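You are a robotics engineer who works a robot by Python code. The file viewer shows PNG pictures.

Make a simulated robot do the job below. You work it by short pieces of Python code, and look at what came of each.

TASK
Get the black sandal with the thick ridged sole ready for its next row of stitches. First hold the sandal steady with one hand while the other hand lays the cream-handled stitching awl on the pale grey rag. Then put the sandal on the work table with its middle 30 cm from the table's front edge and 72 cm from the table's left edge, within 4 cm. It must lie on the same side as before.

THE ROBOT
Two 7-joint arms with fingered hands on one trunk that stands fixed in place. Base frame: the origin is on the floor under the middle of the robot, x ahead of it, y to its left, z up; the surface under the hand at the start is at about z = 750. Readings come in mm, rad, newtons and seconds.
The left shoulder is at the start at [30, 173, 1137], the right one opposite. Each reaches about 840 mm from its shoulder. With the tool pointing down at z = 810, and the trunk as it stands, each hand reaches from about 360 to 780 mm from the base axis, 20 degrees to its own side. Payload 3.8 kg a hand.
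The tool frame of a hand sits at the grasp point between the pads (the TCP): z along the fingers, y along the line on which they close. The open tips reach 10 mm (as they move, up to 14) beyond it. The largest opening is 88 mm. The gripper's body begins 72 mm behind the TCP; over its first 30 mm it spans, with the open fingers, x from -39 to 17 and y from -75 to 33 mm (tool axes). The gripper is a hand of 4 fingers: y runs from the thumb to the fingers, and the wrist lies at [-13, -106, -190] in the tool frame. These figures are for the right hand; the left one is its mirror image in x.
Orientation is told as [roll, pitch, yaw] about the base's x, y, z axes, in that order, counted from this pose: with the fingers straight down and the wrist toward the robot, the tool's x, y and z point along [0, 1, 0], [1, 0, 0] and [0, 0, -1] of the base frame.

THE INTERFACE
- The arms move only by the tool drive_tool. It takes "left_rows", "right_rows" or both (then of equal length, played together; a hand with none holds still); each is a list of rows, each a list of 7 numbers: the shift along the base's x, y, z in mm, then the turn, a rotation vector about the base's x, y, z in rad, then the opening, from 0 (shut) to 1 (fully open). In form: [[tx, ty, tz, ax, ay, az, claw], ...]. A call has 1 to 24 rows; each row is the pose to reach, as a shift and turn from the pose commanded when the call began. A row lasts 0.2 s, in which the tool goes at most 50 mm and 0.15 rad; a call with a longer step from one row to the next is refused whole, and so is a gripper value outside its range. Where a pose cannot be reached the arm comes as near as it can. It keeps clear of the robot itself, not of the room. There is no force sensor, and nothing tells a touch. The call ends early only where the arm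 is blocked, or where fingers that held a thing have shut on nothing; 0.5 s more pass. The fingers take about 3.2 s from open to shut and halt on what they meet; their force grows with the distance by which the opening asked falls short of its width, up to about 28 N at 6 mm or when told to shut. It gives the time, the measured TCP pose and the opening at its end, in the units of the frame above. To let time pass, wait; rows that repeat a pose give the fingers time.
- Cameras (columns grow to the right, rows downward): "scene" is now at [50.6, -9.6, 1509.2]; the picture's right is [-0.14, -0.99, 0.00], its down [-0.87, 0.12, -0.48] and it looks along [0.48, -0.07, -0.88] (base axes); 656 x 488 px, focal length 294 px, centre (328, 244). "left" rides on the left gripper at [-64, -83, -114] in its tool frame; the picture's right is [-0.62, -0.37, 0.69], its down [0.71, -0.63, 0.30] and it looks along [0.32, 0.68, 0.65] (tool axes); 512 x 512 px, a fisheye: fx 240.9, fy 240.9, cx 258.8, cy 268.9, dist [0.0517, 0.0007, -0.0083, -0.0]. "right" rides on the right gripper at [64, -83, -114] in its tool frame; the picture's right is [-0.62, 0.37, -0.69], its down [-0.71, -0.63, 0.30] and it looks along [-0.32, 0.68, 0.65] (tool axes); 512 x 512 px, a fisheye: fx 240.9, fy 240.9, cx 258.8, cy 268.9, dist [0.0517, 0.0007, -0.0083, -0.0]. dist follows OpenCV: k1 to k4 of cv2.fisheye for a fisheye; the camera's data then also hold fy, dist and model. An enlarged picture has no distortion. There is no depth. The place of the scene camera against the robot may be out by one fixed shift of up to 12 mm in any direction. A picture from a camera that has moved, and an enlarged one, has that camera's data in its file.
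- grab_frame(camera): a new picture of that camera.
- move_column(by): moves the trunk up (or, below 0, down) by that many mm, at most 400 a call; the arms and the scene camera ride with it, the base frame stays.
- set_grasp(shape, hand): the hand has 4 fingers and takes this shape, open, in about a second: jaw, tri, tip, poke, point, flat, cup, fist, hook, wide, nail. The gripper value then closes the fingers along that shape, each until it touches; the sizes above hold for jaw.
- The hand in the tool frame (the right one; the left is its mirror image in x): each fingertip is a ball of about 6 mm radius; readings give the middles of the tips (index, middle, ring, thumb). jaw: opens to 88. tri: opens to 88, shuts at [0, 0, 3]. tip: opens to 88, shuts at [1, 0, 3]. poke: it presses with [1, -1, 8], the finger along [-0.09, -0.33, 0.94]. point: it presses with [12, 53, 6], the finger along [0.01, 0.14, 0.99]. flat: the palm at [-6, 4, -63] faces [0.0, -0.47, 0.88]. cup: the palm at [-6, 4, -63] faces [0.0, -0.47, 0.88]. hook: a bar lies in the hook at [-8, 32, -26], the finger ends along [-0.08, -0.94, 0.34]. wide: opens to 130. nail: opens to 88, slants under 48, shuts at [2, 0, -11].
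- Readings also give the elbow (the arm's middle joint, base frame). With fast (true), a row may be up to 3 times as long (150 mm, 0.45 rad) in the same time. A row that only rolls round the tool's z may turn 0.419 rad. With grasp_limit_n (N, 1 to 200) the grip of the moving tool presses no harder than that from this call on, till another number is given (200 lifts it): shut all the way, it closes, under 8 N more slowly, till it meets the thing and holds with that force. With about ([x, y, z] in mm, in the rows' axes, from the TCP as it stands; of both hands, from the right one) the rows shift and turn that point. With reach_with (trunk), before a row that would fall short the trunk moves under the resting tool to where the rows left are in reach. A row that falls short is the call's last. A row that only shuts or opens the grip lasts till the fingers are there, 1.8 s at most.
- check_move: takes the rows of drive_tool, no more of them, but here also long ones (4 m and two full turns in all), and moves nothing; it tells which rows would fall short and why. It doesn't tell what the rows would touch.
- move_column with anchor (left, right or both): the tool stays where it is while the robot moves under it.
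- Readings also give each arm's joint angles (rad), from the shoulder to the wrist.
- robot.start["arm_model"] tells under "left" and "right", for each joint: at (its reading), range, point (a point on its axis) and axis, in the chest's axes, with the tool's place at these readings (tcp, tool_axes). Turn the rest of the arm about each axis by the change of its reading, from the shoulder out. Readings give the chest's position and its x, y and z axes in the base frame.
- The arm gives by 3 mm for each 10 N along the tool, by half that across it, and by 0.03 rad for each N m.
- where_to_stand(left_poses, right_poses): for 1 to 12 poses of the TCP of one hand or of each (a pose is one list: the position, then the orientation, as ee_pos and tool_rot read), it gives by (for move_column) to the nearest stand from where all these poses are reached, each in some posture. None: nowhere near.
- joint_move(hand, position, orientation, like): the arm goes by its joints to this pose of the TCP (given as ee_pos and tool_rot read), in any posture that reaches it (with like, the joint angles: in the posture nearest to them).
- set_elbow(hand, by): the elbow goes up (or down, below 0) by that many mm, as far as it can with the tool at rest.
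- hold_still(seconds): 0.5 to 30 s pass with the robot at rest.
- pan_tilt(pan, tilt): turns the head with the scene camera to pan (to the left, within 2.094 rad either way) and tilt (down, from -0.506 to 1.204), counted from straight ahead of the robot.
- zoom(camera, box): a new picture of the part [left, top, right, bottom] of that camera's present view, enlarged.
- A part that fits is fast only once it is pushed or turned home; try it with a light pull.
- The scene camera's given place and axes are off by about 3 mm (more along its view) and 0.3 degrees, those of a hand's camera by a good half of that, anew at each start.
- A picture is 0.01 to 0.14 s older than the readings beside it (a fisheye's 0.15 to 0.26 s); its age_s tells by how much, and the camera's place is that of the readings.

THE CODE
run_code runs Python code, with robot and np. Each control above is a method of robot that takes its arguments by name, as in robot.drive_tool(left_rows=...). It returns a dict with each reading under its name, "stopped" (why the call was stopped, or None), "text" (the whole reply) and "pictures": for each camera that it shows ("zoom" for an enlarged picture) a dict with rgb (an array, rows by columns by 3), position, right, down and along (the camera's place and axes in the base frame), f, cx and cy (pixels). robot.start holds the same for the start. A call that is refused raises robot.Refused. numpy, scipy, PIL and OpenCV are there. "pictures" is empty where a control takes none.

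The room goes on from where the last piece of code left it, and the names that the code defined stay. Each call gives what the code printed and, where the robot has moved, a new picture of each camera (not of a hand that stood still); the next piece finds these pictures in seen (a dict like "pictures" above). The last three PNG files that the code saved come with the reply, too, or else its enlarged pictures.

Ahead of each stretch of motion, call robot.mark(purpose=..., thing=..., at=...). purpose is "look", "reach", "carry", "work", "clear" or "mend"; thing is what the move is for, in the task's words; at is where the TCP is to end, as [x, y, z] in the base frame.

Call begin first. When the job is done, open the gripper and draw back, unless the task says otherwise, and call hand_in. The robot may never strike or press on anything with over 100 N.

Request:
begin()

```text
The code runs in /workdir/runs/start0.
time: 0.0
left_ee_pos: [508.1, 306.4, 1044.4]
left_tool_rot: [0.002, -0.002, 0.001]
left_gripper_width: 87.7
left_shape: jaw
left_fingertips: [[-5.7, 48.8, 2.4], [9.3, 49.5, 2.4], [23.8, 49.5, -0.5], [0.2, -49.8, 1.5]]
left_joint angles: [0.195, 0.304, -0.089, 1.929, -0.38, 0.208, -0.045]
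left_elbow: [155.1, 303.3, 1405.3]
right_ee_pos: [500.9, -214.4, 990.1]
right_tool_rot: [0.001, -0.001, 0.0]
right_gripper_width: 87.7
right_shape: jaw
right_fingertips: [[5.5, 48.5, 1.6], [-9.5, 50.5, 2.7], [-23.6, 50.5, -0.1], [0.1, -50.2, 1.1]]
right_joint angles: [-0.403, 0.489, -0.604, 2.1, -0.356, -0.063, 0.199]
right_elbow: [203.4, -217.8, 1407.6]
trunk travel left (down, up): [-144.0, 446.0]
chest position: [0.3, 0.4, 1137.7]
chest axes: [[1.0, 0.0, -0.0003], [0.0, 1.0, 0.0], [0.0003, 0.0, 1.0]]
head pan, tilt: [-0.138, 1.07]
at 0 s; pictures: scene, right, left
```

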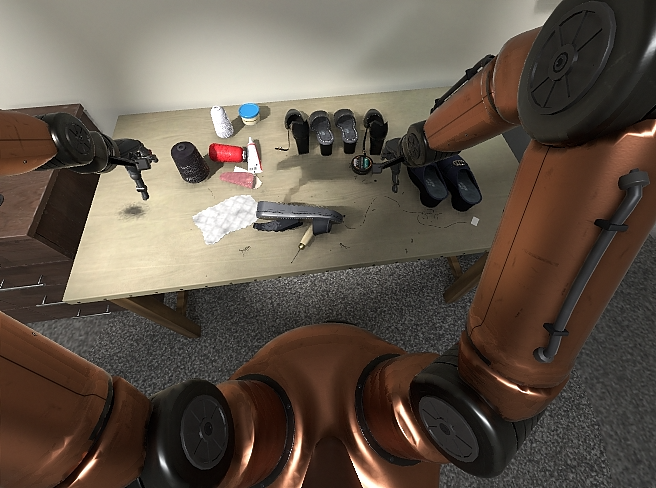

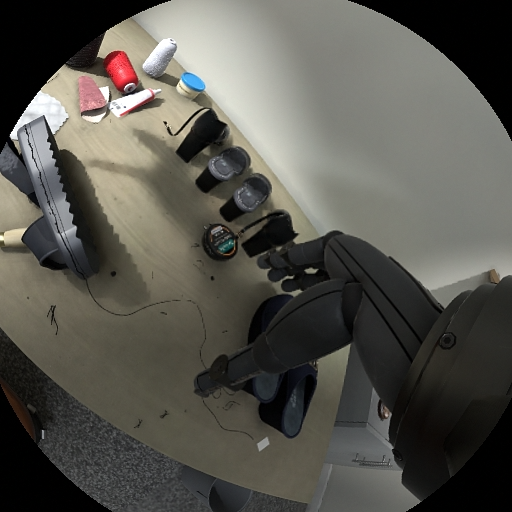

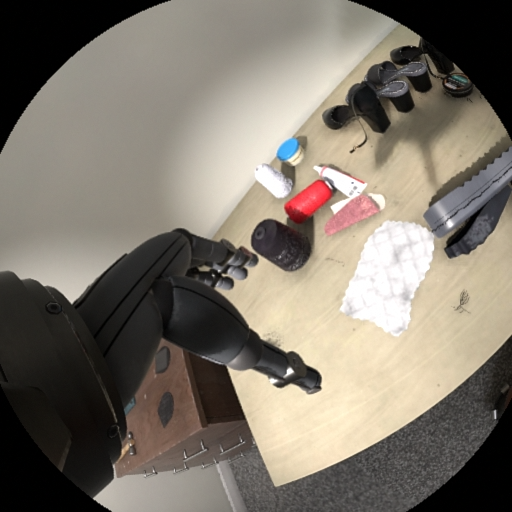

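```python
from PIL import Image
import cv2
print(robot.start.keys())
for k,v in robot.start['pictures'].items():
    print(k,{a:(b if a!='rgb' else b.shape) for a,b in v.items()})
z1=robot.zoom(camera='scene',box=[240,175,360,275])
z2=robot.zoom(camera='scene',box=[170,130,330,270])
z3=robot.zoom(camera='right',box=[0,100,140,300])
print(z1['text'])
```

```text
dict_keys(['stopped', 'text', 'time', 'left_ee_pos', 'left_tool_rot', 'left_gripper_width', 'left_shape', 'left_fingertips', 'left_joint angles', 'left_elbow', 'right_ee_pos', 'right_tool_rot', 'right_gripper_width', 'right_shape', 'right_fingertips', 'right_joint angles', 'right_elbow', 'trunk travel left (down, up)', 'chest position', 'chest axes', 'head pan, tilt', 'pictures', 'arm_model'])
scene {'position': array([  50.6,   -9.6, 1509.2]), 'right': array([-1.368e-01, -9.906e-01,  1.000e-04]), 'down': array([-0.8691,  0.1199, -0.4799]), 'along': array([ 0.4754, -0.0657, -0.8773]), 'f': 294.2, 'cx': 328.0, 'cy': 244.0, 'age_s': 0.029, 'rgb': (488, 656, 3)}
right {'position': array([ 418.6, -149.4, 1104.7]), 'right': array([ 0.3681, -0.6193,  0.6936]), 'down': array([-0.6301, -0.7147, -0.3037]), 'along': array([ 0.6838, -0.3252, -0.6532]), 'f': 240.9, 'cx': 258.8, 'cy': 268.9, 'fy': 240.9, 'dist': array([ 0.0517,  0.0007, -0.0083, -0.    ]), 'model': 'fisheye', 'age_s': 0.242, 'rgb': (512, 512, 3)}
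left {'position': array([ 426.1,  243.4, 1159.3]), 'right': array([-0.3681, -0.6203, -0.6927]), 'down': array([-0.6283,  0.7151, -0.3064]), 'along': array([ 0.6854,  0.3224, -0.6529]), 'f': 240.9, 'cx': 258.8, 'cy': 268.9, 'fy': 240.9, 'dist': array([ 0.0517,  0.0007, -0.0083, -0.    ]), 'model': 'fisheye', 'age_s': 0.182, 'rgb': (512, 512, 3)}
4.88 times; it has an f, cx and cy of its own
at 0 s; pictures: 002_zoom.png, 003_zoom.png, 004_zoom.png
```

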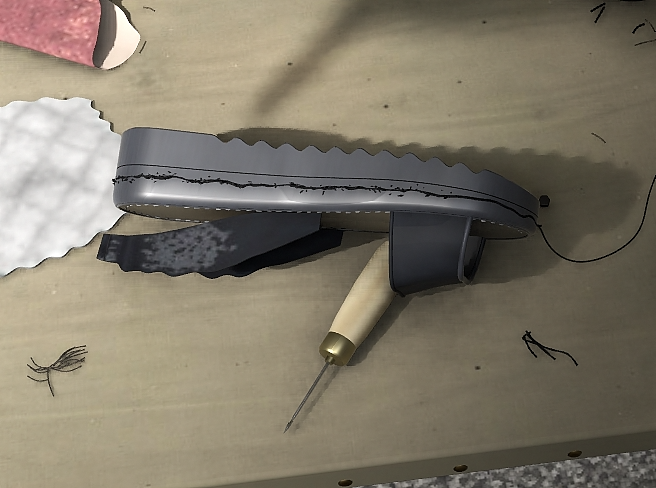

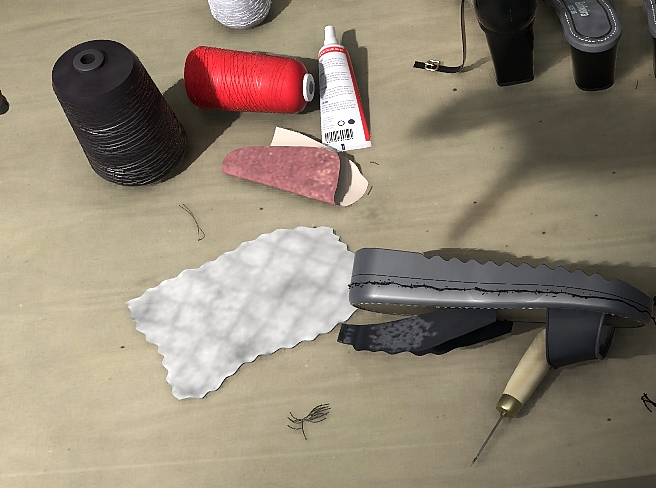

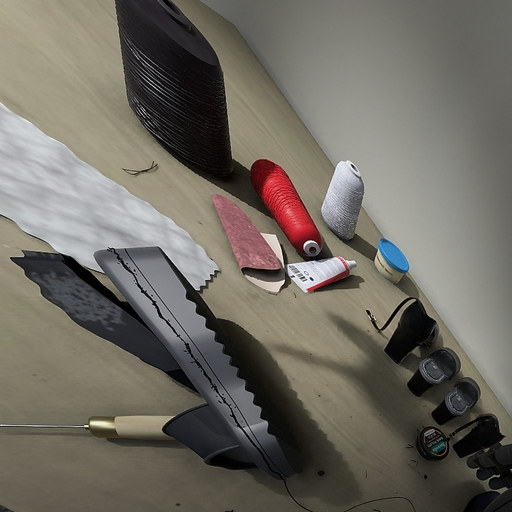

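```python
def ray(p,u,v):
    if p.get('model')=='fisheye':
        K=np.array([[p['f'],0,p['cx']],[0,p['fy'],p['cy']],[0,0,1.]])
        xd=(u-p['cx'])/p['f']; yd=(v-p['cy'])/p['fy']; td=np.hypot(xd,yd); k=p['dist']; t=td
        for _ in range(30):
            t-= (t*(1+k[0]*t**2+k[1]*t**4+k[2]*t**6+k[3]*t**8)-td)/(1+3*k[0]*t**2+5*k[1]*t**4+7*k[2]*t**6+9*k[3]*t**8)
        d=np.array([xd/td*np.sin(t),yd/td*np.sin(t),np.cos(t)])
    else:
        d=np.array([(u-p['cx'])/p['f'],(v-p['cy'])/p['f'],1.])
    w=d[0]*p['right']+d[1]*p['down']+d[2]*p['along']
    return np.array(p['position'],float),w/np.linalg.norm(w)
def onz(p,u,v,z=750):
    o,w=ray(p,u,v); return o+w*(z-o[2])/w[2]
def proj(p,X):
    d=np.array(X,float)-p['position']; c=np.array([d@p['right'],d@p['down'],d@p['along']])
    if p.get('model')=='fisheye':
        r=np.hypot(c[0],c[1]); t=np.arctan2(r,c[2]); k=p['dist']; td=t*(1+k[0]*t**2+k[1]*t**4+k[2]*t**6+k[3]*t**8)
        return np.array([p['cx']+p['f']*td*c[0]/r,p['cy']+p['fy']*td*c[1]/r])
    return np.array([p['cx']+p['f']*c[0]/c[2],p['cy']+p['f']*c[1]/c[2]])
def tri(*obs):
    A=np.zeros((3,3));b=np.zeros(3);rs=[]
    for p,u,v in obs:
        o,w=ray(p,u,v);M=np.eye(3)-np.outer(w,w);A+=M;b+=M@o;rs.append((o,M))
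    X=np.linalg.solve(A,b)
    return X.round(1),[round(float(np.linalg.norm(M@(X-o))),1) for o,M in rs]
np.set_printoptions(precision=3,suppress=True)
S0=robot.start['pictures']['scene'];R0=robot.start['pictures']['right'];L0=robot.start['pictures']['left']
Z1=z1['pictures']['zoom'];Z2=z2['pictures']['zoom'];Z3=z3['pictures']['zoom']
def zm(cam,box): return robot.zoom(camera=cam,box=box)['pictures']['zoom']
Z4=zm('right',[0,190,100,290])
Z5=zm('left',[400,140,512,270])
Z6=zm('scene',[270,200,350,270])
print(robot.start['arm_model'])
```

```text
{'left': {'at': [0.1946, 0.30386, -0.08936, 1.92876, -0.37978, 0.20752, -0.04451], 'range': [[-2.25147, 2.25147], [-1.46608, 2.05949], [-2.56563, 2.56563], [0.03491, 2.56563], [-2.86234, 2.86234], [-2.00713, 2.00713], [-3.00197, 3.00197]], 'point': [[29.7, 119.2, -148.3], [29.7, 173.4, 0.3], [58.1, 210.3, 85.1], [156.8, 301.8, 269.7], [249.7, 317.3, 231.7], [402.4, 319.2, 98.8], [444.6, 319.2, 43.0]], 'axis': [[-0.0003, 0.3429, 0.9394], [-0.1933, 0.9216, -0.3364], [-0.2933, -0.3815, -0.8766], [-0.2762, 0.9116, -0.3044], [-0.7545, -0.0094, 0.6563], [-0.0357, 0.999, -0.0267], [-0.6032, -0.0002, 0.7976]], 'slides': [False, False, False, False, False, False, False], 'tcp': [508.6, 306.7, -90.8], 'tool_axes': [[-0.0002, 1.0, 0.0002], [1.0, 0.0002, 0.0017], [0.0017, 0.0002, -1.0]]}, 'right': {'at': [-0.40352, 0.48956, -0.60336, 2.09893, -0.35605, -0.06231, 0.19914], 'range': [[-2.25147, 2.25147], [-1.46608, 2.05949], [-2.56563, 2.56563], [0.03491, 2.56563], [-2.86234, 2.86234], [-2.00713, 2.00713], [-3.00197, 3.00197]], 'point': [[29.7, -119.3, -148.3], [29.7, -173.5, 0.3], [71.5, -186.0, 86.6], [200.7, -218.3, 272.2], [282.4, -225.0, 212.2], [394.2, -227.5, 43.5], [436.3, -227.5, -12.4]], 'axis': [[0.0003, 0.3429, -0.9394], [-0.3927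, 0.8639, 0.3153], [0.4322, -0.1292, 0.8925], [0.1372, 0.9876, 0.0766], [0.5521, -0.0121, -0.8337], [-0.158, 0.9803, -0.1188], [0.602, 0.0003, -0.7985]], 'slides': [False, False, False, False, False, False, False], 'tcp': [500.1, -214.8, -146.3], 'tool_axes': [[-0.0001, 1.0, 0.0003], [1.0, 0.0001, 0.0002], [0.0002, 0.0003, -1.0]]}}
at 0 s; pictures: 005_zoom.png, 006_zoom.png, 007_zoom.png
```

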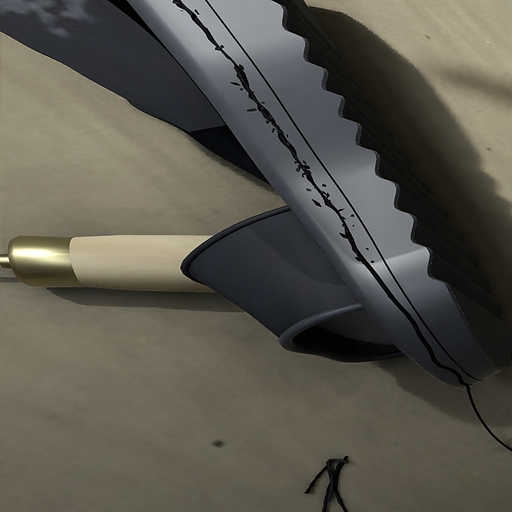

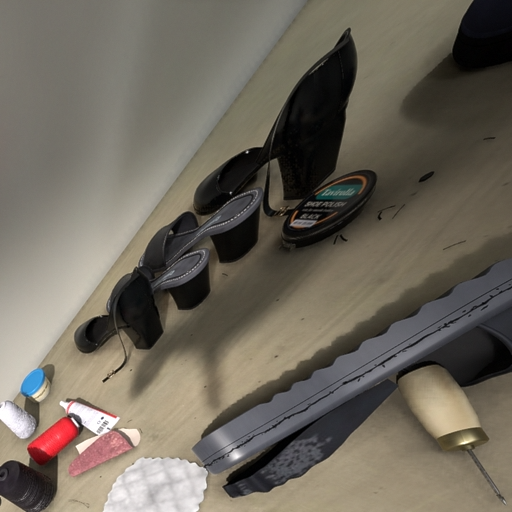

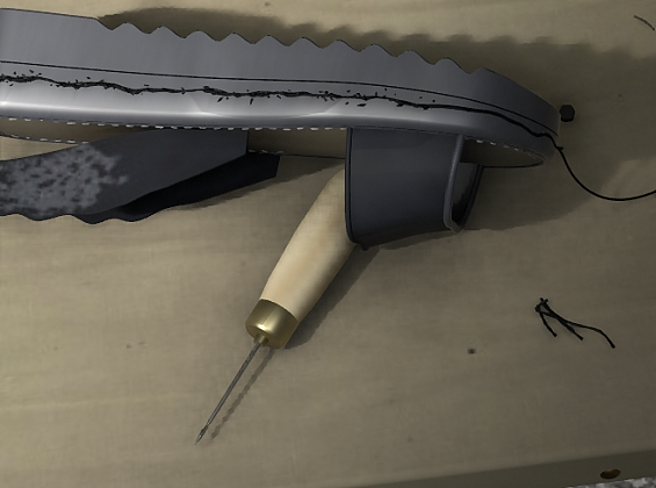

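```python
for n,Z in (('Z1',Z1),('Z3',Z3),('Z4',Z4),('Z5',Z5),('Z6',Z6)):
    print(n,{a:(b if a!='rgb' else b.shape) for a,b in Z.items()})
print('tip',tri((Z1,285,432),(Z5,505,504)), onz(Z1,285,432))
print('ferrule front',tri((Z1,329,359),(Z5,467,447),(Z3,86,427)))
Z7=zm('left',[480,160,512,215])
Z8=zm('scene',[40,90,200,320])
Z9=zm('scene',[380,70,540,280])
```

```text
Z1 {'position': array([  50.6,   -9.6, 1509.2]), 'right': array([-0.137, -0.991,  0.   ]), 'down': array([-0.869,  0.12 , -0.48 ]), 'along': array([ 0.475, -0.066, -0.877]), 'f': 1435.8, 'cx': 464.6, 'cy': 336.7, 'age_s': 0.029, 'rgb': (488, 656, 3)}
Z3 {'position': array([ 418.6, -149.4, 1104.7]), 'right': array([ 0.368, -0.619,  0.694]), 'down': array([-0.63 , -0.715, -0.304]), 'along': array([ 0.684, -0.325, -0.653]), 'f': 218.3, 'cx': 468.1, 'cy': 468.1, 'age_s': 0.242, 'rgb': (512, 512, 3)}
Z4 {'position': array([ 418.6, -149.4, 1104.7]), 'right': array([ 0.368, -0.619,  0.694]), 'down': array([-0.63 , -0.715, -0.304]), 'along': array([ 0.684, -0.325, -0.653]), 'f': 511.7, 'cx': 898.3, 'cy': 358.0, 'age_s': 0.242, 'rgb': (512, 512, 3)}
Z5 {'position': array([ 426.1,  243.4, 1159.3]), 'right': array([-0.368, -0.62 , -0.693]), 'down': array([-0.628,  0.715, -0.306]), 'along': array([ 0.685,  0.322, -0.653]), 'f': 238.0, 'cx': 1.4, 'cy': 510.2, 'age_s': 0.182, 'rgb': (512, 512, 3)}
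Z6 {'position': array([  50.6,   -9.6, 1509.2]), 'right': array([-0.137, -0.991,  0.   ]), 'down': array([-0.869,  0.12 , -0.48 ]), 'along': array([ 0.475, -0.066, -0.877]), 'f': 2051.1, 'cx': 453.5, 'cy': 306.7, 'age_s': 0.029, 'rgb': (488, 656, 3)}
tip (array([412.2,  46.6, 750.3]), [1.6, 1.6]) [413.702  45.655 750.   ]
ferrule front (array([451.3,  18.4, 761.4]), [2.9, 2.7, 3.1])
at 0 s; pictures: 008_zoom.png, 009_zoom.png, 010_zoom.png
```

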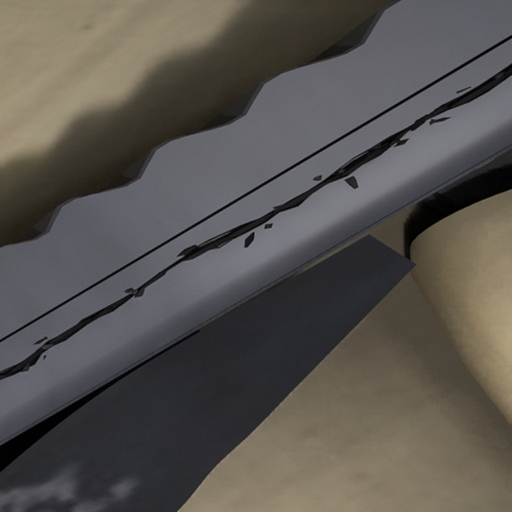

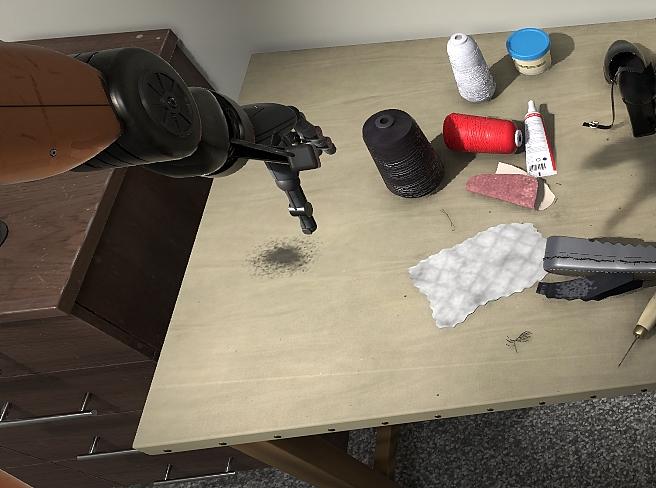

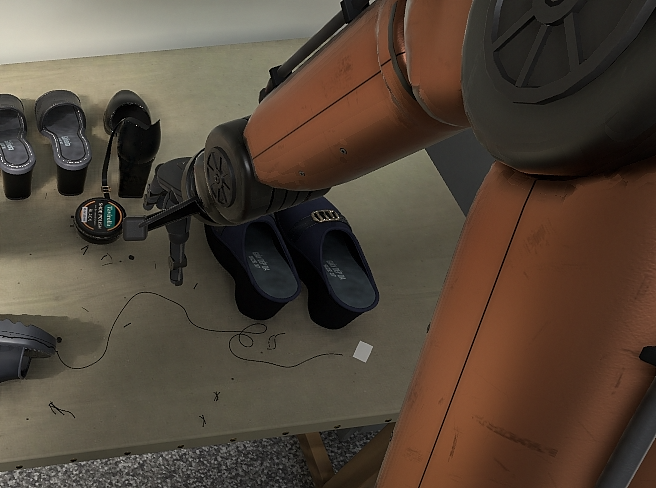

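```python
print('FL',onz(Z8,133,447),'BL',onz(Z8,251,53),'front',onz(Z8,655,384),onz(Z9,2,459),onz(Z9,395,410))
print('left pts',onz(Z8,157,362),onz(Z8,212,180))
print('FL tri',tri((Z8,133,447),(L0,275,485)))
def ortho(p,x0,x1,y0,y1,z=750,s=2,grid=50):
    H=int((x1-x0)*s);W=int((y1-y0)*s)
    xs=x1-(np.arange(H)+.5)/s; ys=y1-(np.arange(W)+.5)/s
    X,Y=np.meshgrid(xs,ys,indexing='ij')
    d=np.stack([X,Y,np.full_like(X,z)],-1)-p['position']
    c=np.stack([d@p['right'],d@p['down'],d@p['along']],-1)
    if p.get('model')=='fisheye':
        r=np.hypot(c[...,0],c[...,1]); t=np.arctan2(r,c[...,2]); k=p['dist']; td=t*(1+k[0]*t**2+k[1]*t**4+k[2]*t**6+k[3]*t**8)
        u=p['cx']+p['f']*td*c[...,0]/r; v=p['cy']+p['fy']*td*c[...,1]/r
    else:
        u=p['cx']+p['f']*c[...,0]/c[...,2]; v=p['cy']+p['f']*c[...,1]/c[...,2]
    im=cv2.remap(np.ascontiguousarray(p['rgb']).astype(np.uint8),u.astype(np.float32),v.astype(np.float32),cv2.INTER_CUBIC)
    if grid:
        ov=im.copy()
        for x in range(int(np.ceil(x0/grid)*grid),int(x1),grid):
            r=int((x1-x)*s); cv2.line(ov,(0,r),(W,r),(0,255,255),1); 
        for y in range(int(np.ceil(y0/grid)*grid),int(y1),grid):
            c_=int((y1-y)*s); cv2.line(ov,(c_,0),(c_,H),(0,255,255),1)
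        im=cv2.addWeighted(im,.7,ov,.3,0)
        for x in range(int(np.ceil(x0/grid)*grid),int(x1),grid):
            cv2.putText(im,str(x),(2,int((x1-x)*s)-2),0,.4,(255,255,0),1)
        for y in range(int(np.ceil(y0/grid)*grid),int(y1),grid):
            cv2.putText(im,str(y),(int((y1-y)*s)+2,12),0,.4,(255,255,0),1)
    return im
Z10=zm('scene',[170,95,430,295])
Image.fromarray(ortho(Z10,330,900,-350,400,s=1.6)).save('o1.png')
```

```text
FL [388.186 656.329 750.   ] BL [1136.55   659.484  750.   ] front [383.976  -1.183 750.   ] [390.304 -32.934 750.   ] [ 389.501 -531.8    750.   ]
left pts [507.497 658.771 750.   ] [830.768 659.713 750.   ]
FL tri (array([391.9, 664.8, 746. ]), [3.8, 3.8])
at 0 s; pictures: o1.png
```

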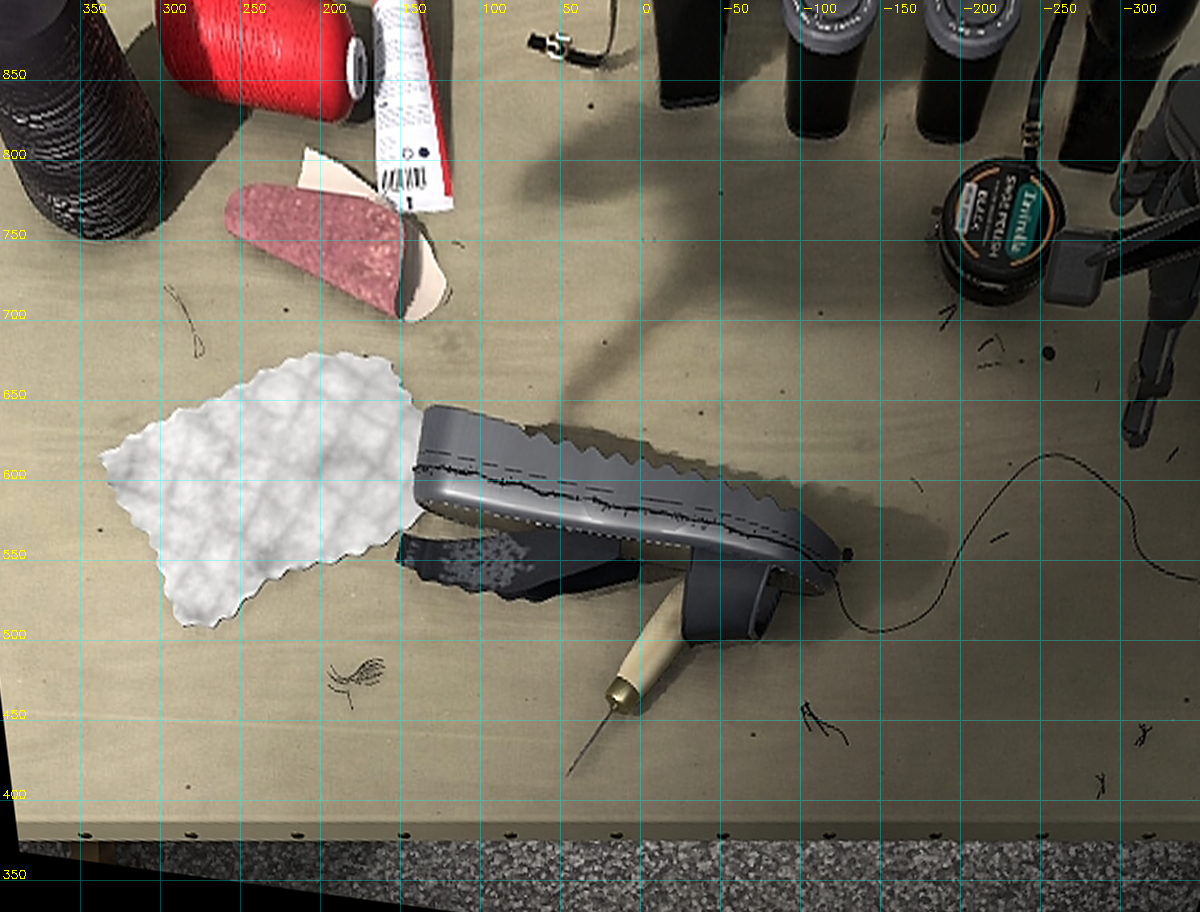

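```python
def mosaic(cam,boxes):
    return [zm(cam,b) for b in boxes]
RM=mosaic('right',[[0,95,80,175],[0,150,80,230],[20,190,110,290],[0,200,70,270]])
LM=mosaic('left',[[410,180,490,260],[440,140,512,215],[450,170,512,240]])
def ortho_m(ps,x0,x1,y0,y1,z,s=3,grid=25):
    base=None
    for p in ps:
        im=ortho(p,x0,x1,y0,y1,z,s,0)
        q=dict(p);q['rgb']=np.full_like(p['rgb'],255)
        m=ortho(q,x0,x1,y0,y1,z,s,0)[...,0]>250
        m=cv2.erode(m.astype(np.uint8),np.ones((5,5),np.uint8))>0
        if base is None: base=im
        else: base[m]=im[m]
    im=base;H,W=im.shape[:2]
    if grid:
        ov=im.copy()
        for x in range(int(np.ceil(x0/grid)*grid),int(x1),grid):
            r=int((x1-x)*s); cv2.line(ov,(0,r),(W,r),(0,255,255),1); 
        for y in range(int(np.ceil(y0/grid)*grid),int(y1),grid):
            c_=int((y1-y)*s); cv2.line(ov,(c_,0),(c_,H),(0,255,255),1)
        im=cv2.addWeighted(im,.8,ov,.2,0)
        for x in range(int(np.ceil(x0/grid)*grid),int(x1),grid):
            cv2.putText(im,str(x),(2,int((x1-x)*s)-2),0,.4,(255,255,0),1)
        for y in range(int(np.ceil(y0/grid)*grid),int(y1),grid):
            cv2.putText(im,str(y),(int((y1-y)*s)+2,12),0,.4,(255,255,0),1)
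    return im
def gam(im,g=0.7): return (255*(im/255.)**g).astype(np.uint8)
for n,ps in (('a',[S0,Z1]),('b',[R0,Z3]+RM),('c',[L0,Z5]+LM)):
    Image.fromarray(gam(ortho_m(ps,380,630,-160,180,830))).save(f'o_{n}.png')
```

```text
at 0 s; pictures: o_a.png, o_b.png, o_c.png
```

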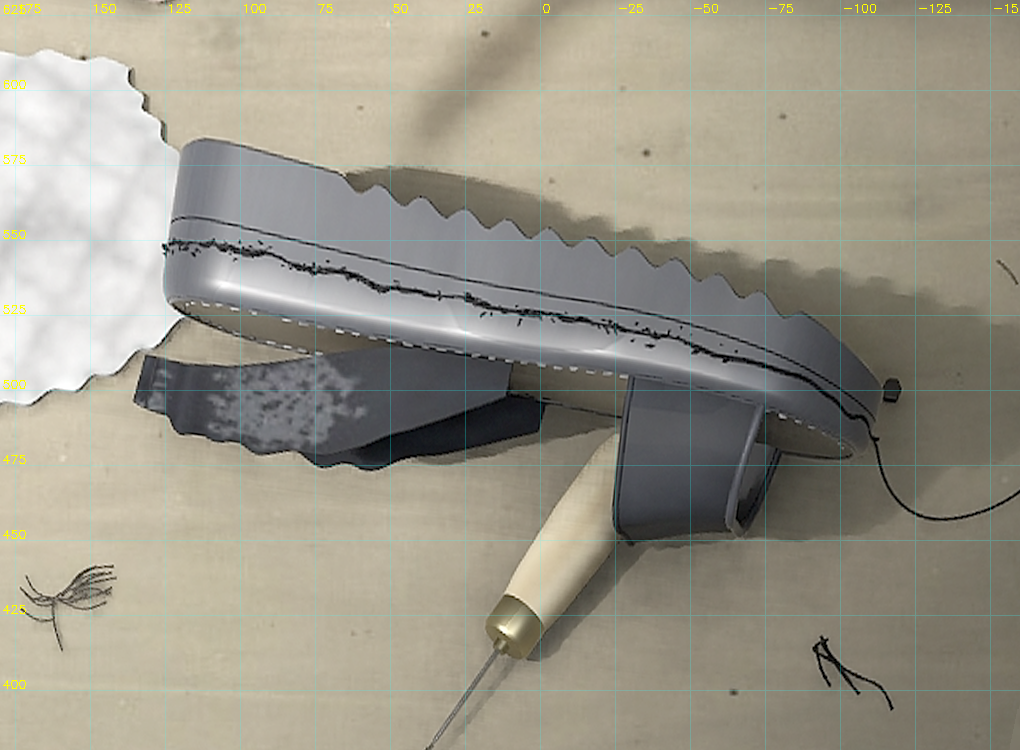

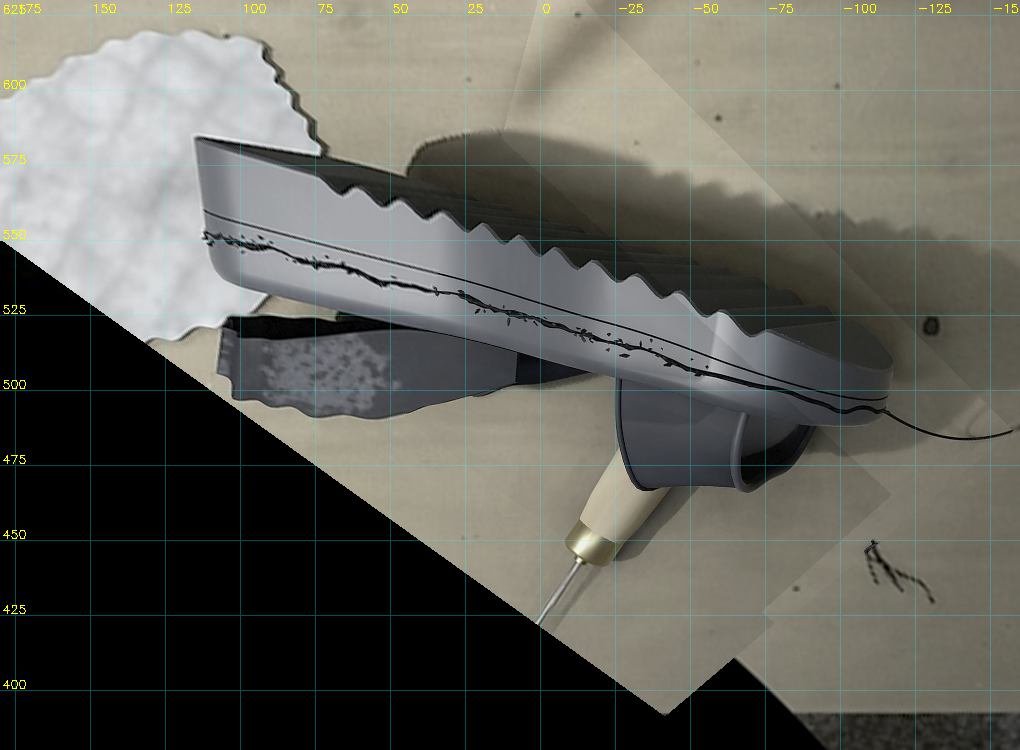

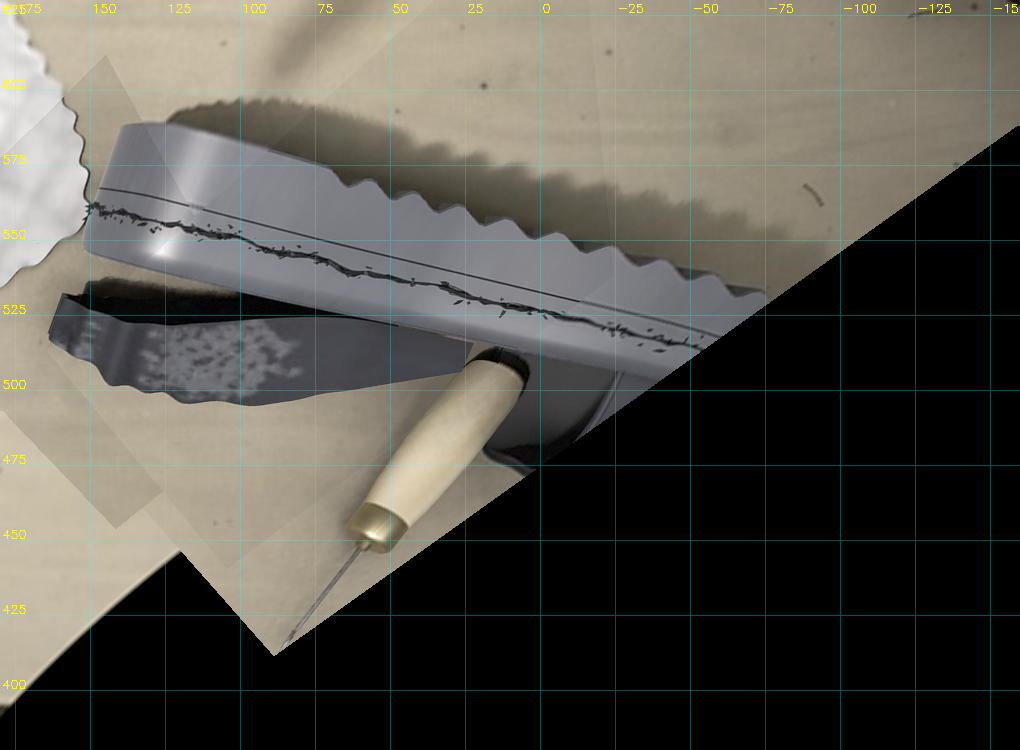

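```python
def tri3(lst,x1=630,y1=180,z=830,s=3):
    A=np.zeros((3,3));b=np.zeros(3);rs=[]
    for p,c,r in lst:
        o=np.array(p['position']);w=np.array([x1-r/s,y1-c/s,z])-o;w/=np.linalg.norm(w)
        M=np.eye(3)-np.outer(w,w);A+=M;b+=M@o;rs.append((o,M))
    X=np.linalg.solve(A,b)
    return X.round(1),[round(float(np.linalg.norm(M@(X-o))),1) for o,M in rs]
F={'ferrule':((503,642),(581,558),(366,545)),
'strapcorner':((632,376),(622,380),(622,372)),
'speck1':((520,321),(510,318),(503,314)),
'speck2':((650,346),(623,356),(658,350)),
'ridge0':((343,173),(322,178),(330,168)),
'dot1':((485,34),None,(224,43)),
'dot2':((646,153),(718,118),(484,85)),
'dot3':((782,116),(837,86),None),
'nail':((892,391),(931,326),None),
'dot4':((360,108),(469,79),None),
'thr':((824,640),(873,544),None),
'dot5':((733,692),(796,588),None),
'heelstrapcorner':((509,394),(516,384),(466,372)),
'heelstrap end':((150,355),None,(65,294)),
'heelstrap end2':((135,402),None,(49,338)),
'toe strap apex':((625,538),(648,489),None),
'toe strap apex2':((738,533),(745,490),None),
'toe':((872,428),(887,412),None),
'heel seam':((165,247),None,(88,207)),
'seam_a':((385,289),(387,283),(357,273)),
'seam_b':((260,244),(263,240),(232,229)),
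}
for k,v in F.items():
    l=[(p,)+q for p,q in zip((S0,R0,L0),v) if q]
    print(k,tri3(l), tri3(l[1:]) if len(l)==3 else '')
Image.fromarray(gam(ortho_m([S0,Z1,Z6],400,570,-100,80,765,s=5,grid=10))).save('o_a.png')
Image.fromarray(gam(ortho_m([R0,Z3]+RM,400,570,-100,80,765,s=5,grid=10))).save('o_b.png')
Image.fromarray(gam(ortho_m([L0,Z5]+LM,400,570,-100,80,765,s=5,grid=10))).save('o_c.png')
```

```text
ferrule (array([451.8,  17.8, 762.3]), [3.3, 2.4, 2.1]) (array([451.6,  19.9, 762.1]), [1.3, 1.3])
strapcorner (array([504.8, -28.6, 829.6]), [2.1, 2.0, 1.6]) (array([504.7, -27.1, 829.8]), [1.3, 1.3])
speck1 (array([525.2,   9.4, 827.6]), [2.7, 1.9, 1.4]) (array([525.3,  11.2, 828.1]), [0.6, 0.6])
speck2 (array([509.6, -33.5, 838.1]), [2.9, 2.4, 1.9]) (array([509.7, -31.4, 838.7]), [1.3, 1.3])
ridge0 (array([571.4,  69.1, 831.6]), [3.6, 2.7, 2.6]) (array([571.4,  71.5, 832. ]), [1.6, 1.6])
dot1 (array([720.1,  31.4, 682.3]), [18.6, 18.6]) 
dot2 (array([641.4, -35.5, 751.1]), [2.9, 2.5, 2.2]) (array([641.3, -33.7, 752.3]), [1.6, 1.6])
dot3 (array([644. , -87.3, 764.8]), [0.6, 0.6]) 
nail (array([ 545.4, -126.9,  762.7]), [1.6, 1.6]) 
dot4 (array([650. ,  67.2, 760.6]), [0.4, 0.4]) 
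thr (array([ 455.6, -102.4,  759.3]), [1.4, 1.4]) 
dot5 (array([437.4, -69.3, 757.2]), [1.1, 1.1]) 
heelstrapcorner (array([507.8,  13.8, 816.1]), [3.1, 2.6, 2.2]) (array([507.7,  16. , 816.4]), [1.5, 1.5])
heelstrap end (array([551.7, 142.5, 770.3]), [0.5, 0.5]) 
heelstrap end2 (array([534.9, 148.4, 769.4]), [0.9, 0.9]) 
toe strap apex (array([469.5, -27.2, 802.7]), [3.1, 3.1]) 
toe strap apex2 (array([467.7, -65.2, 809.2]), [3.7, 3.7]) 
toe (array([ 497.2, -113.4,  814.1]), [0.4, 0.4]) 
heel seam (array([583. , 135.6, 779.6]), [1.5, 1.5]) 
seam_a (array([540.3,  55.2, 821.6]), [2.8, 2.1, 2.0]) (array([540.4,  57. , 822.2]), [1.3, 1.3])
seam_b (array([555.2,  97.6, 821.8]), [3.0, 2.2, 2.2]) (array([555.3,  99.6, 822.1]), [1.4, 1.4])
at 0 s; pictures: o_a.png, o_b.png, o_c.png
```

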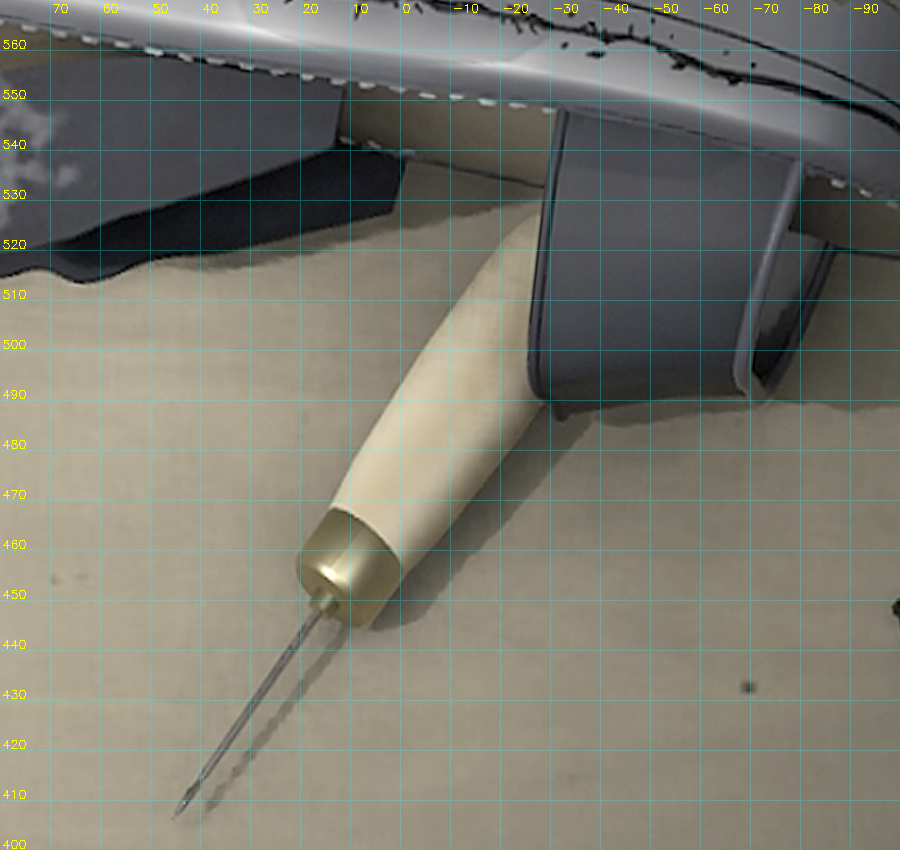

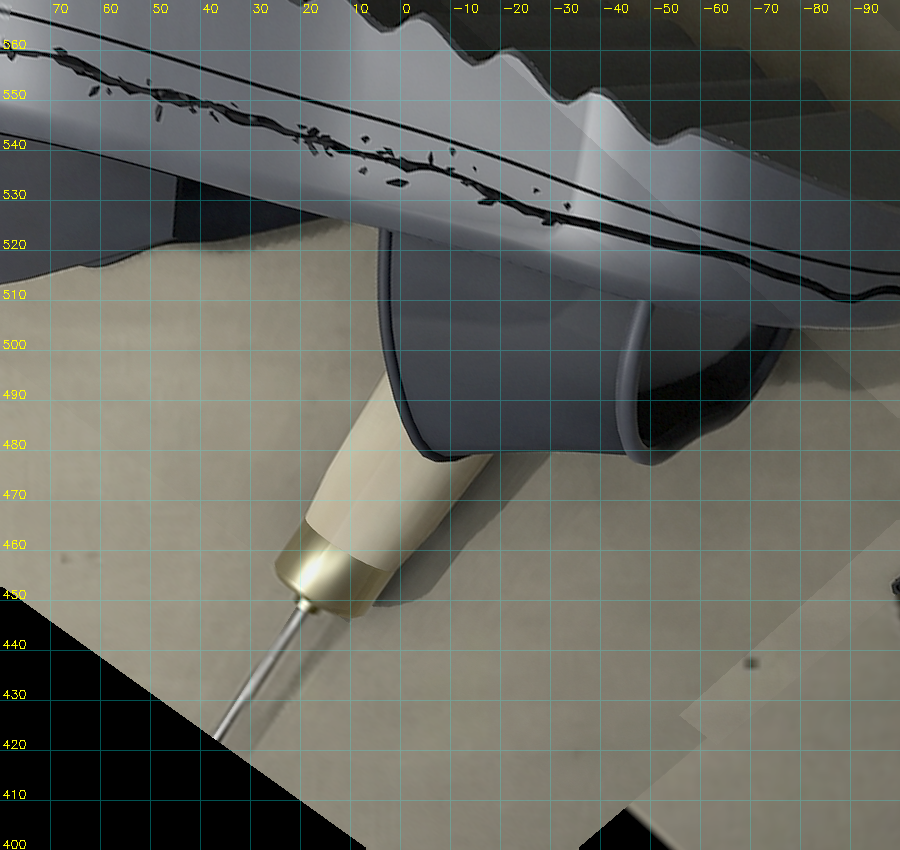

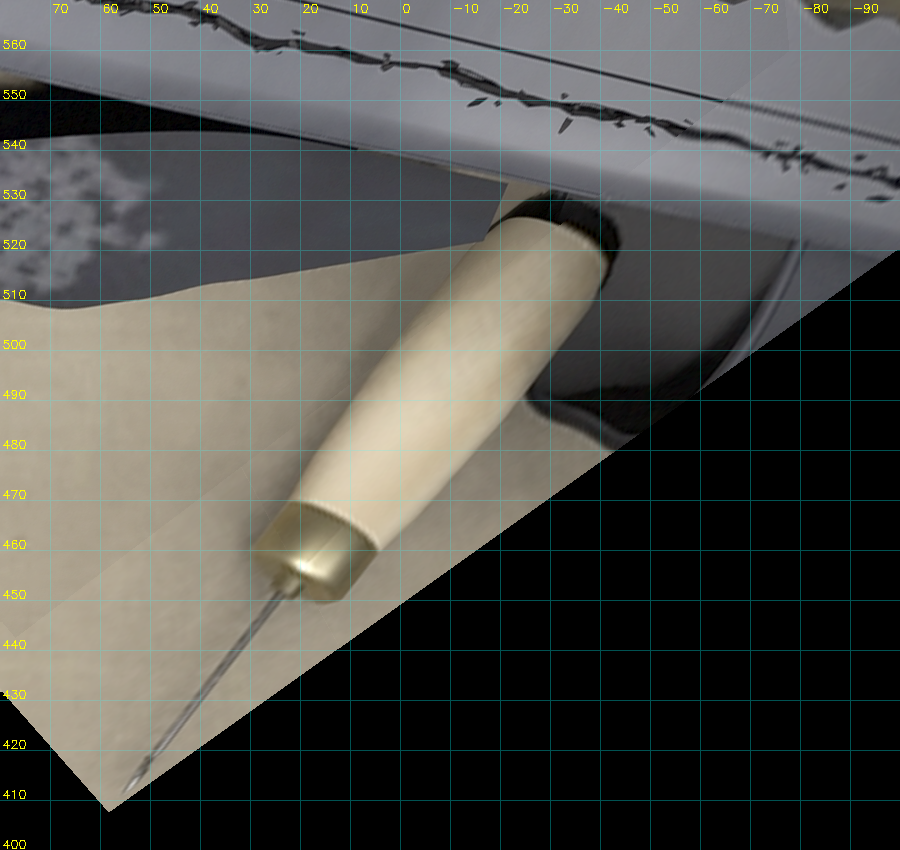

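```python
def plane(p,a,b,x1=570,y1=80,z=765,s=5,off=np.zeros(3)):
    o=np.array(p['position'])
    P=[np.array([x1-r/s,y1-c/s,z])-o for c,r in (a,b)]
    n=np.cross(*P);n/=np.linalg.norm(n);return n,n@(o+off)
pl=[plane(S0,(175,818),(545,255),off=np.array([0,5.,0])),plane(R0,(217,740),(420,430)),plane(L0,(125,793),(550,248))]
N=np.array([p[0] for p in pl]);dd=np.array([p[1] for p in pl])
d=np.linalg.svd(N)[2][-1];d*=np.sign(d[0]);print('dir',d,np.degrees(np.arctan2(d[1],d[0])),np.degrees(np.arcsin(d[2])))
for x in (412,452,470,480,520):
    yz=np.linalg.lstsq(N[:,1:],dd-N[:,0]*x,rcond=None)[0];print(x,yz,N@np.r_[x,yz]-dd)
H1=zm('scene',[70,115,180,210]);H2=zm('scene',[355,110,465,200])
Image.fromarray(gam(cv2.resize(R0['rgb'],(1024,1024),interpolation=cv2.INTER_CUBIC),.5)).save('h0.png')
Image.fromarray(gam(H1['rgb'],.6)).save('h1.png');Image.fromarray(gam(H2['rgb'],.6)).save('h2.png')
```

```text
dir [ 0.809 -0.579  0.101] -35.564962857668746 5.782763595717639
412 [ 49.506 754.804] [ 0.609 -0.537 -0.104]
452 [ 20.907 759.782] [ 0.912 -0.805 -0.155]
470 [  8.038 762.022] [ 1.049 -0.926 -0.179]
480 [  0.888 763.267] [ 1.124 -0.993 -0.192]
520 [-27.711 768.245] [ 1.428 -1.261 -0.243]
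at 0 s; pictures: h0.png, h1.png, h2.png
```

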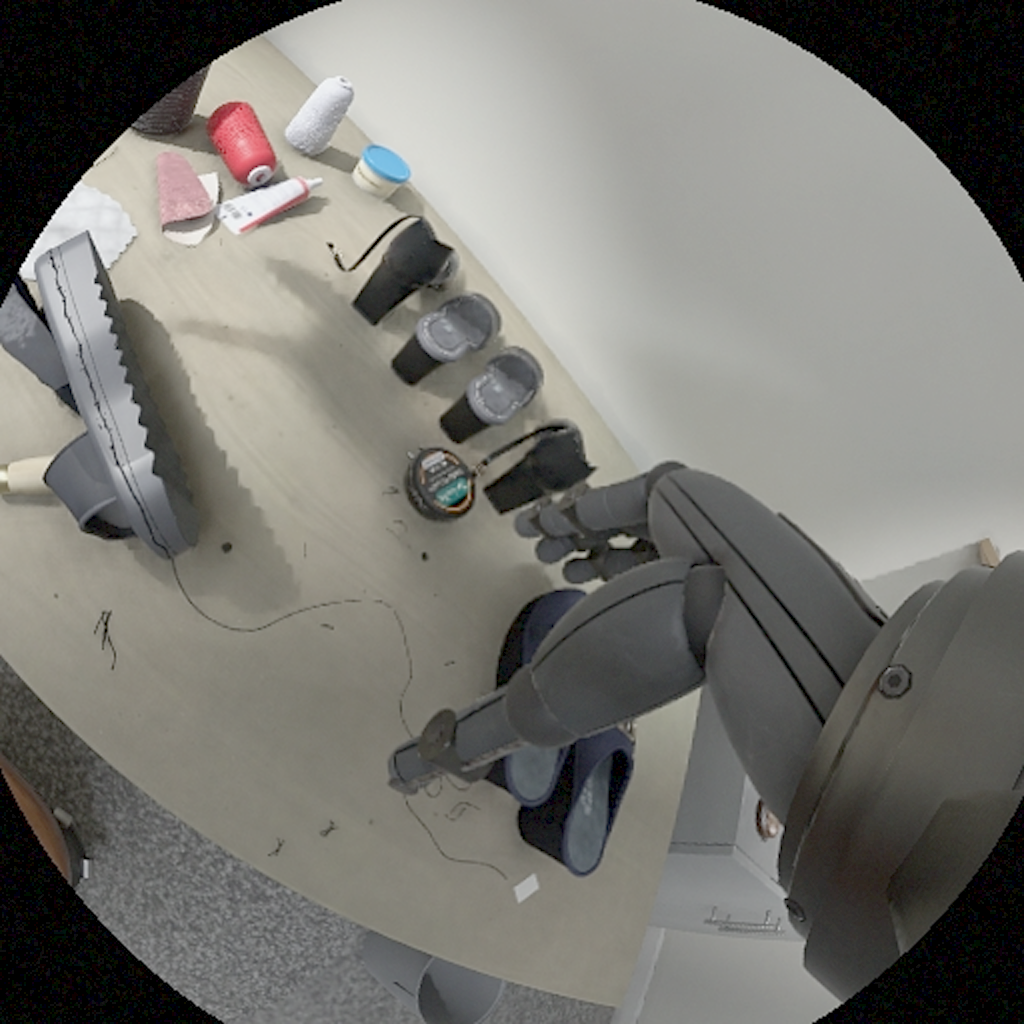

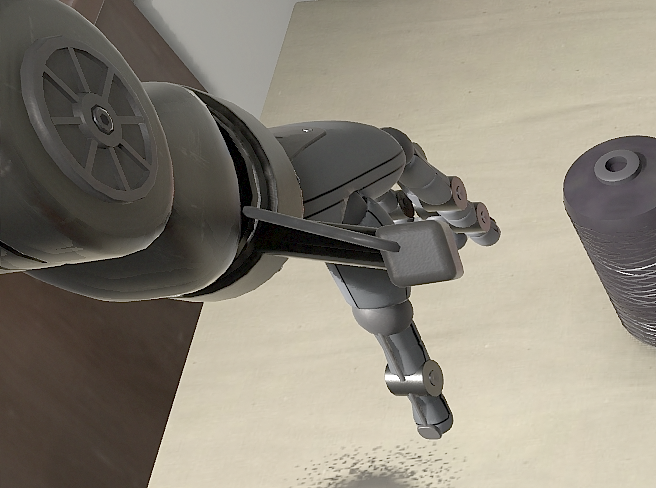

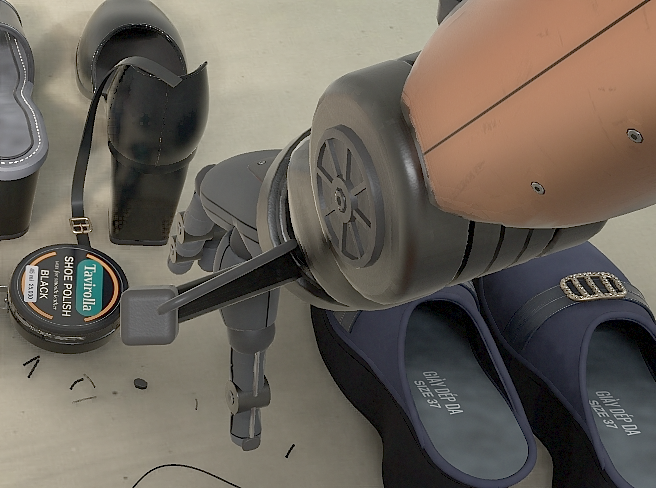

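```python
from scipy.spatial.transform import Rotation as Rot
from scipy.optimize import least_squares
B0=np.array([[0,1,0],[1,0,0],[0,0,-1.]]).T
def Rof(rpy): return Rot.from_euler('xyz',rpy).as_matrix()@B0
def rpyof(R): return Rot.from_matrix(R@B0.T).as_euler('xyz')
st=robot.start
def toolray(p,u,v,hand):
    o,w=ray(p,u,v)
    if p.get('model')!='fisheye': o=o+np.array([0,5.,0])
    R=Rof(st[hand+'_tool_rot']);o=R.T@(o-np.array(st[hand+'_ee_pos']));w=R.T@w
    if hand=='left': o=o*[-1,1,1];w=w*[-1,1,1]
    return o,w
def trir(rs):
    A=sum(np.eye(3)-np.outer(w,w) for o,w in rs);b=sum((np.eye(3)-np.outer(w,w))@o for o,w in rs);X=np.linalg.solve(A,b)
    return X.round(1),[round(float(np.linalg.norm(np.cross(X-o,w))),1) for o,w in rs]
for n,a,b in (('iMCP',(672,490),(395,145)),('iPIP',(572,515),(450,195)),('iDIP',(545,520),(475,218)),('itip',(528,523),(488,232)),('tCMC',(700,610),(350,215)),('tMCP',(540,705),(383,313)),('tIP',(450,748),(413,378)),('ttip',(405,768),(435,425))):
    print(n,trir([toolray(R0,a[0]/2,a[1]/2,'right'),toolray(H1,*b,'left')]))
# rag corners
print('rag',tri((Z2,126,303),(L0,341,309)),tri((Z2,178,399),(L0,399,335)))
RG=zm('left',[330,210,450,345])
Image.fromarray(np.hstack([ortho_m([S0,Z2],490,700,120,350,752,s=3),ortho_m([L0,RG],490,700,120,350,752,s=3)])).save('o_a.png')
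# thin line on the sole: right-camera pixels cut with the plane seen edge-on by the left camera, drawn in the scene picture
nS,dS=plane(L0,(100,188),(720,336),x1=630,y1=180,z=830,s=3);print(nS,dS)
im=cv2.resize(Z1['rgb'],None,fx=2,fy=2)
Zs=dict(Z1);Zs['position']=Z1['position']+[0,5,0]
for c,r in ((205,210),(300,236),(400,264),(500,294),(600,325),(660,344),(710,361),(790,386),(860,400),(886,398)):
    o=R0['position'];w=np.array([630-r/3,180-c/3,830])-o;X=o+w*(dS-nS@o)/(nS@w);print(X.round(1))
    cv2.circle(im,tuple(int(t*2) for t in proj(Zs,X)),3,(255,0,0),-1)
Image.fromarray(im).save('o_b.png')
```

```text
iMCP (array([ 11.8,  23. , -67. ]), [1.8, 1.8])
iPIP (array([-4.7, 64. , -5.8]), [0.4, 0.4])
iDIP (array([-4.1, 68.8, 11.4]), [0.8, 0.8])
itip (array([-1.4, 66.8, 18.1]), [0.6, 0.6])
tCMC (array([ 17.2, -30.9, -84.8]), [0.1, 0.1])
tMCP (array([  6.3, -36.5, -44.1]), [0.3, 0.3])
tIP (array([  5.4, -46.6, -19.5]), [0.2, 0.2])
ttip (array([  1.8, -51.1,   2.7]), [0.7, 0.7])
rag (array([623.3, 343.3, 737.8]), [0.1, 0.1]) (array([511.5, 289. , 745. ]), [1.1, 1.1])
[-0.875  0.209 -0.437] -828.2298732616056
[562.5 116.3 825.2]
[551.1  79.7 830.4]
[539.   41.9 836.6]
[525.6   4.2 845.4]
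[512.3 -31.7 854.9]
[504.5 -52.2 860.8]
[497.5 -69.1 866.8]
[488.2 -93.8 873.5]
[ 485.2 -113.   870.5]
[ 488.5 -119.2  860.8]
at 0 s; pictures: o_a.png, o_b.png
```

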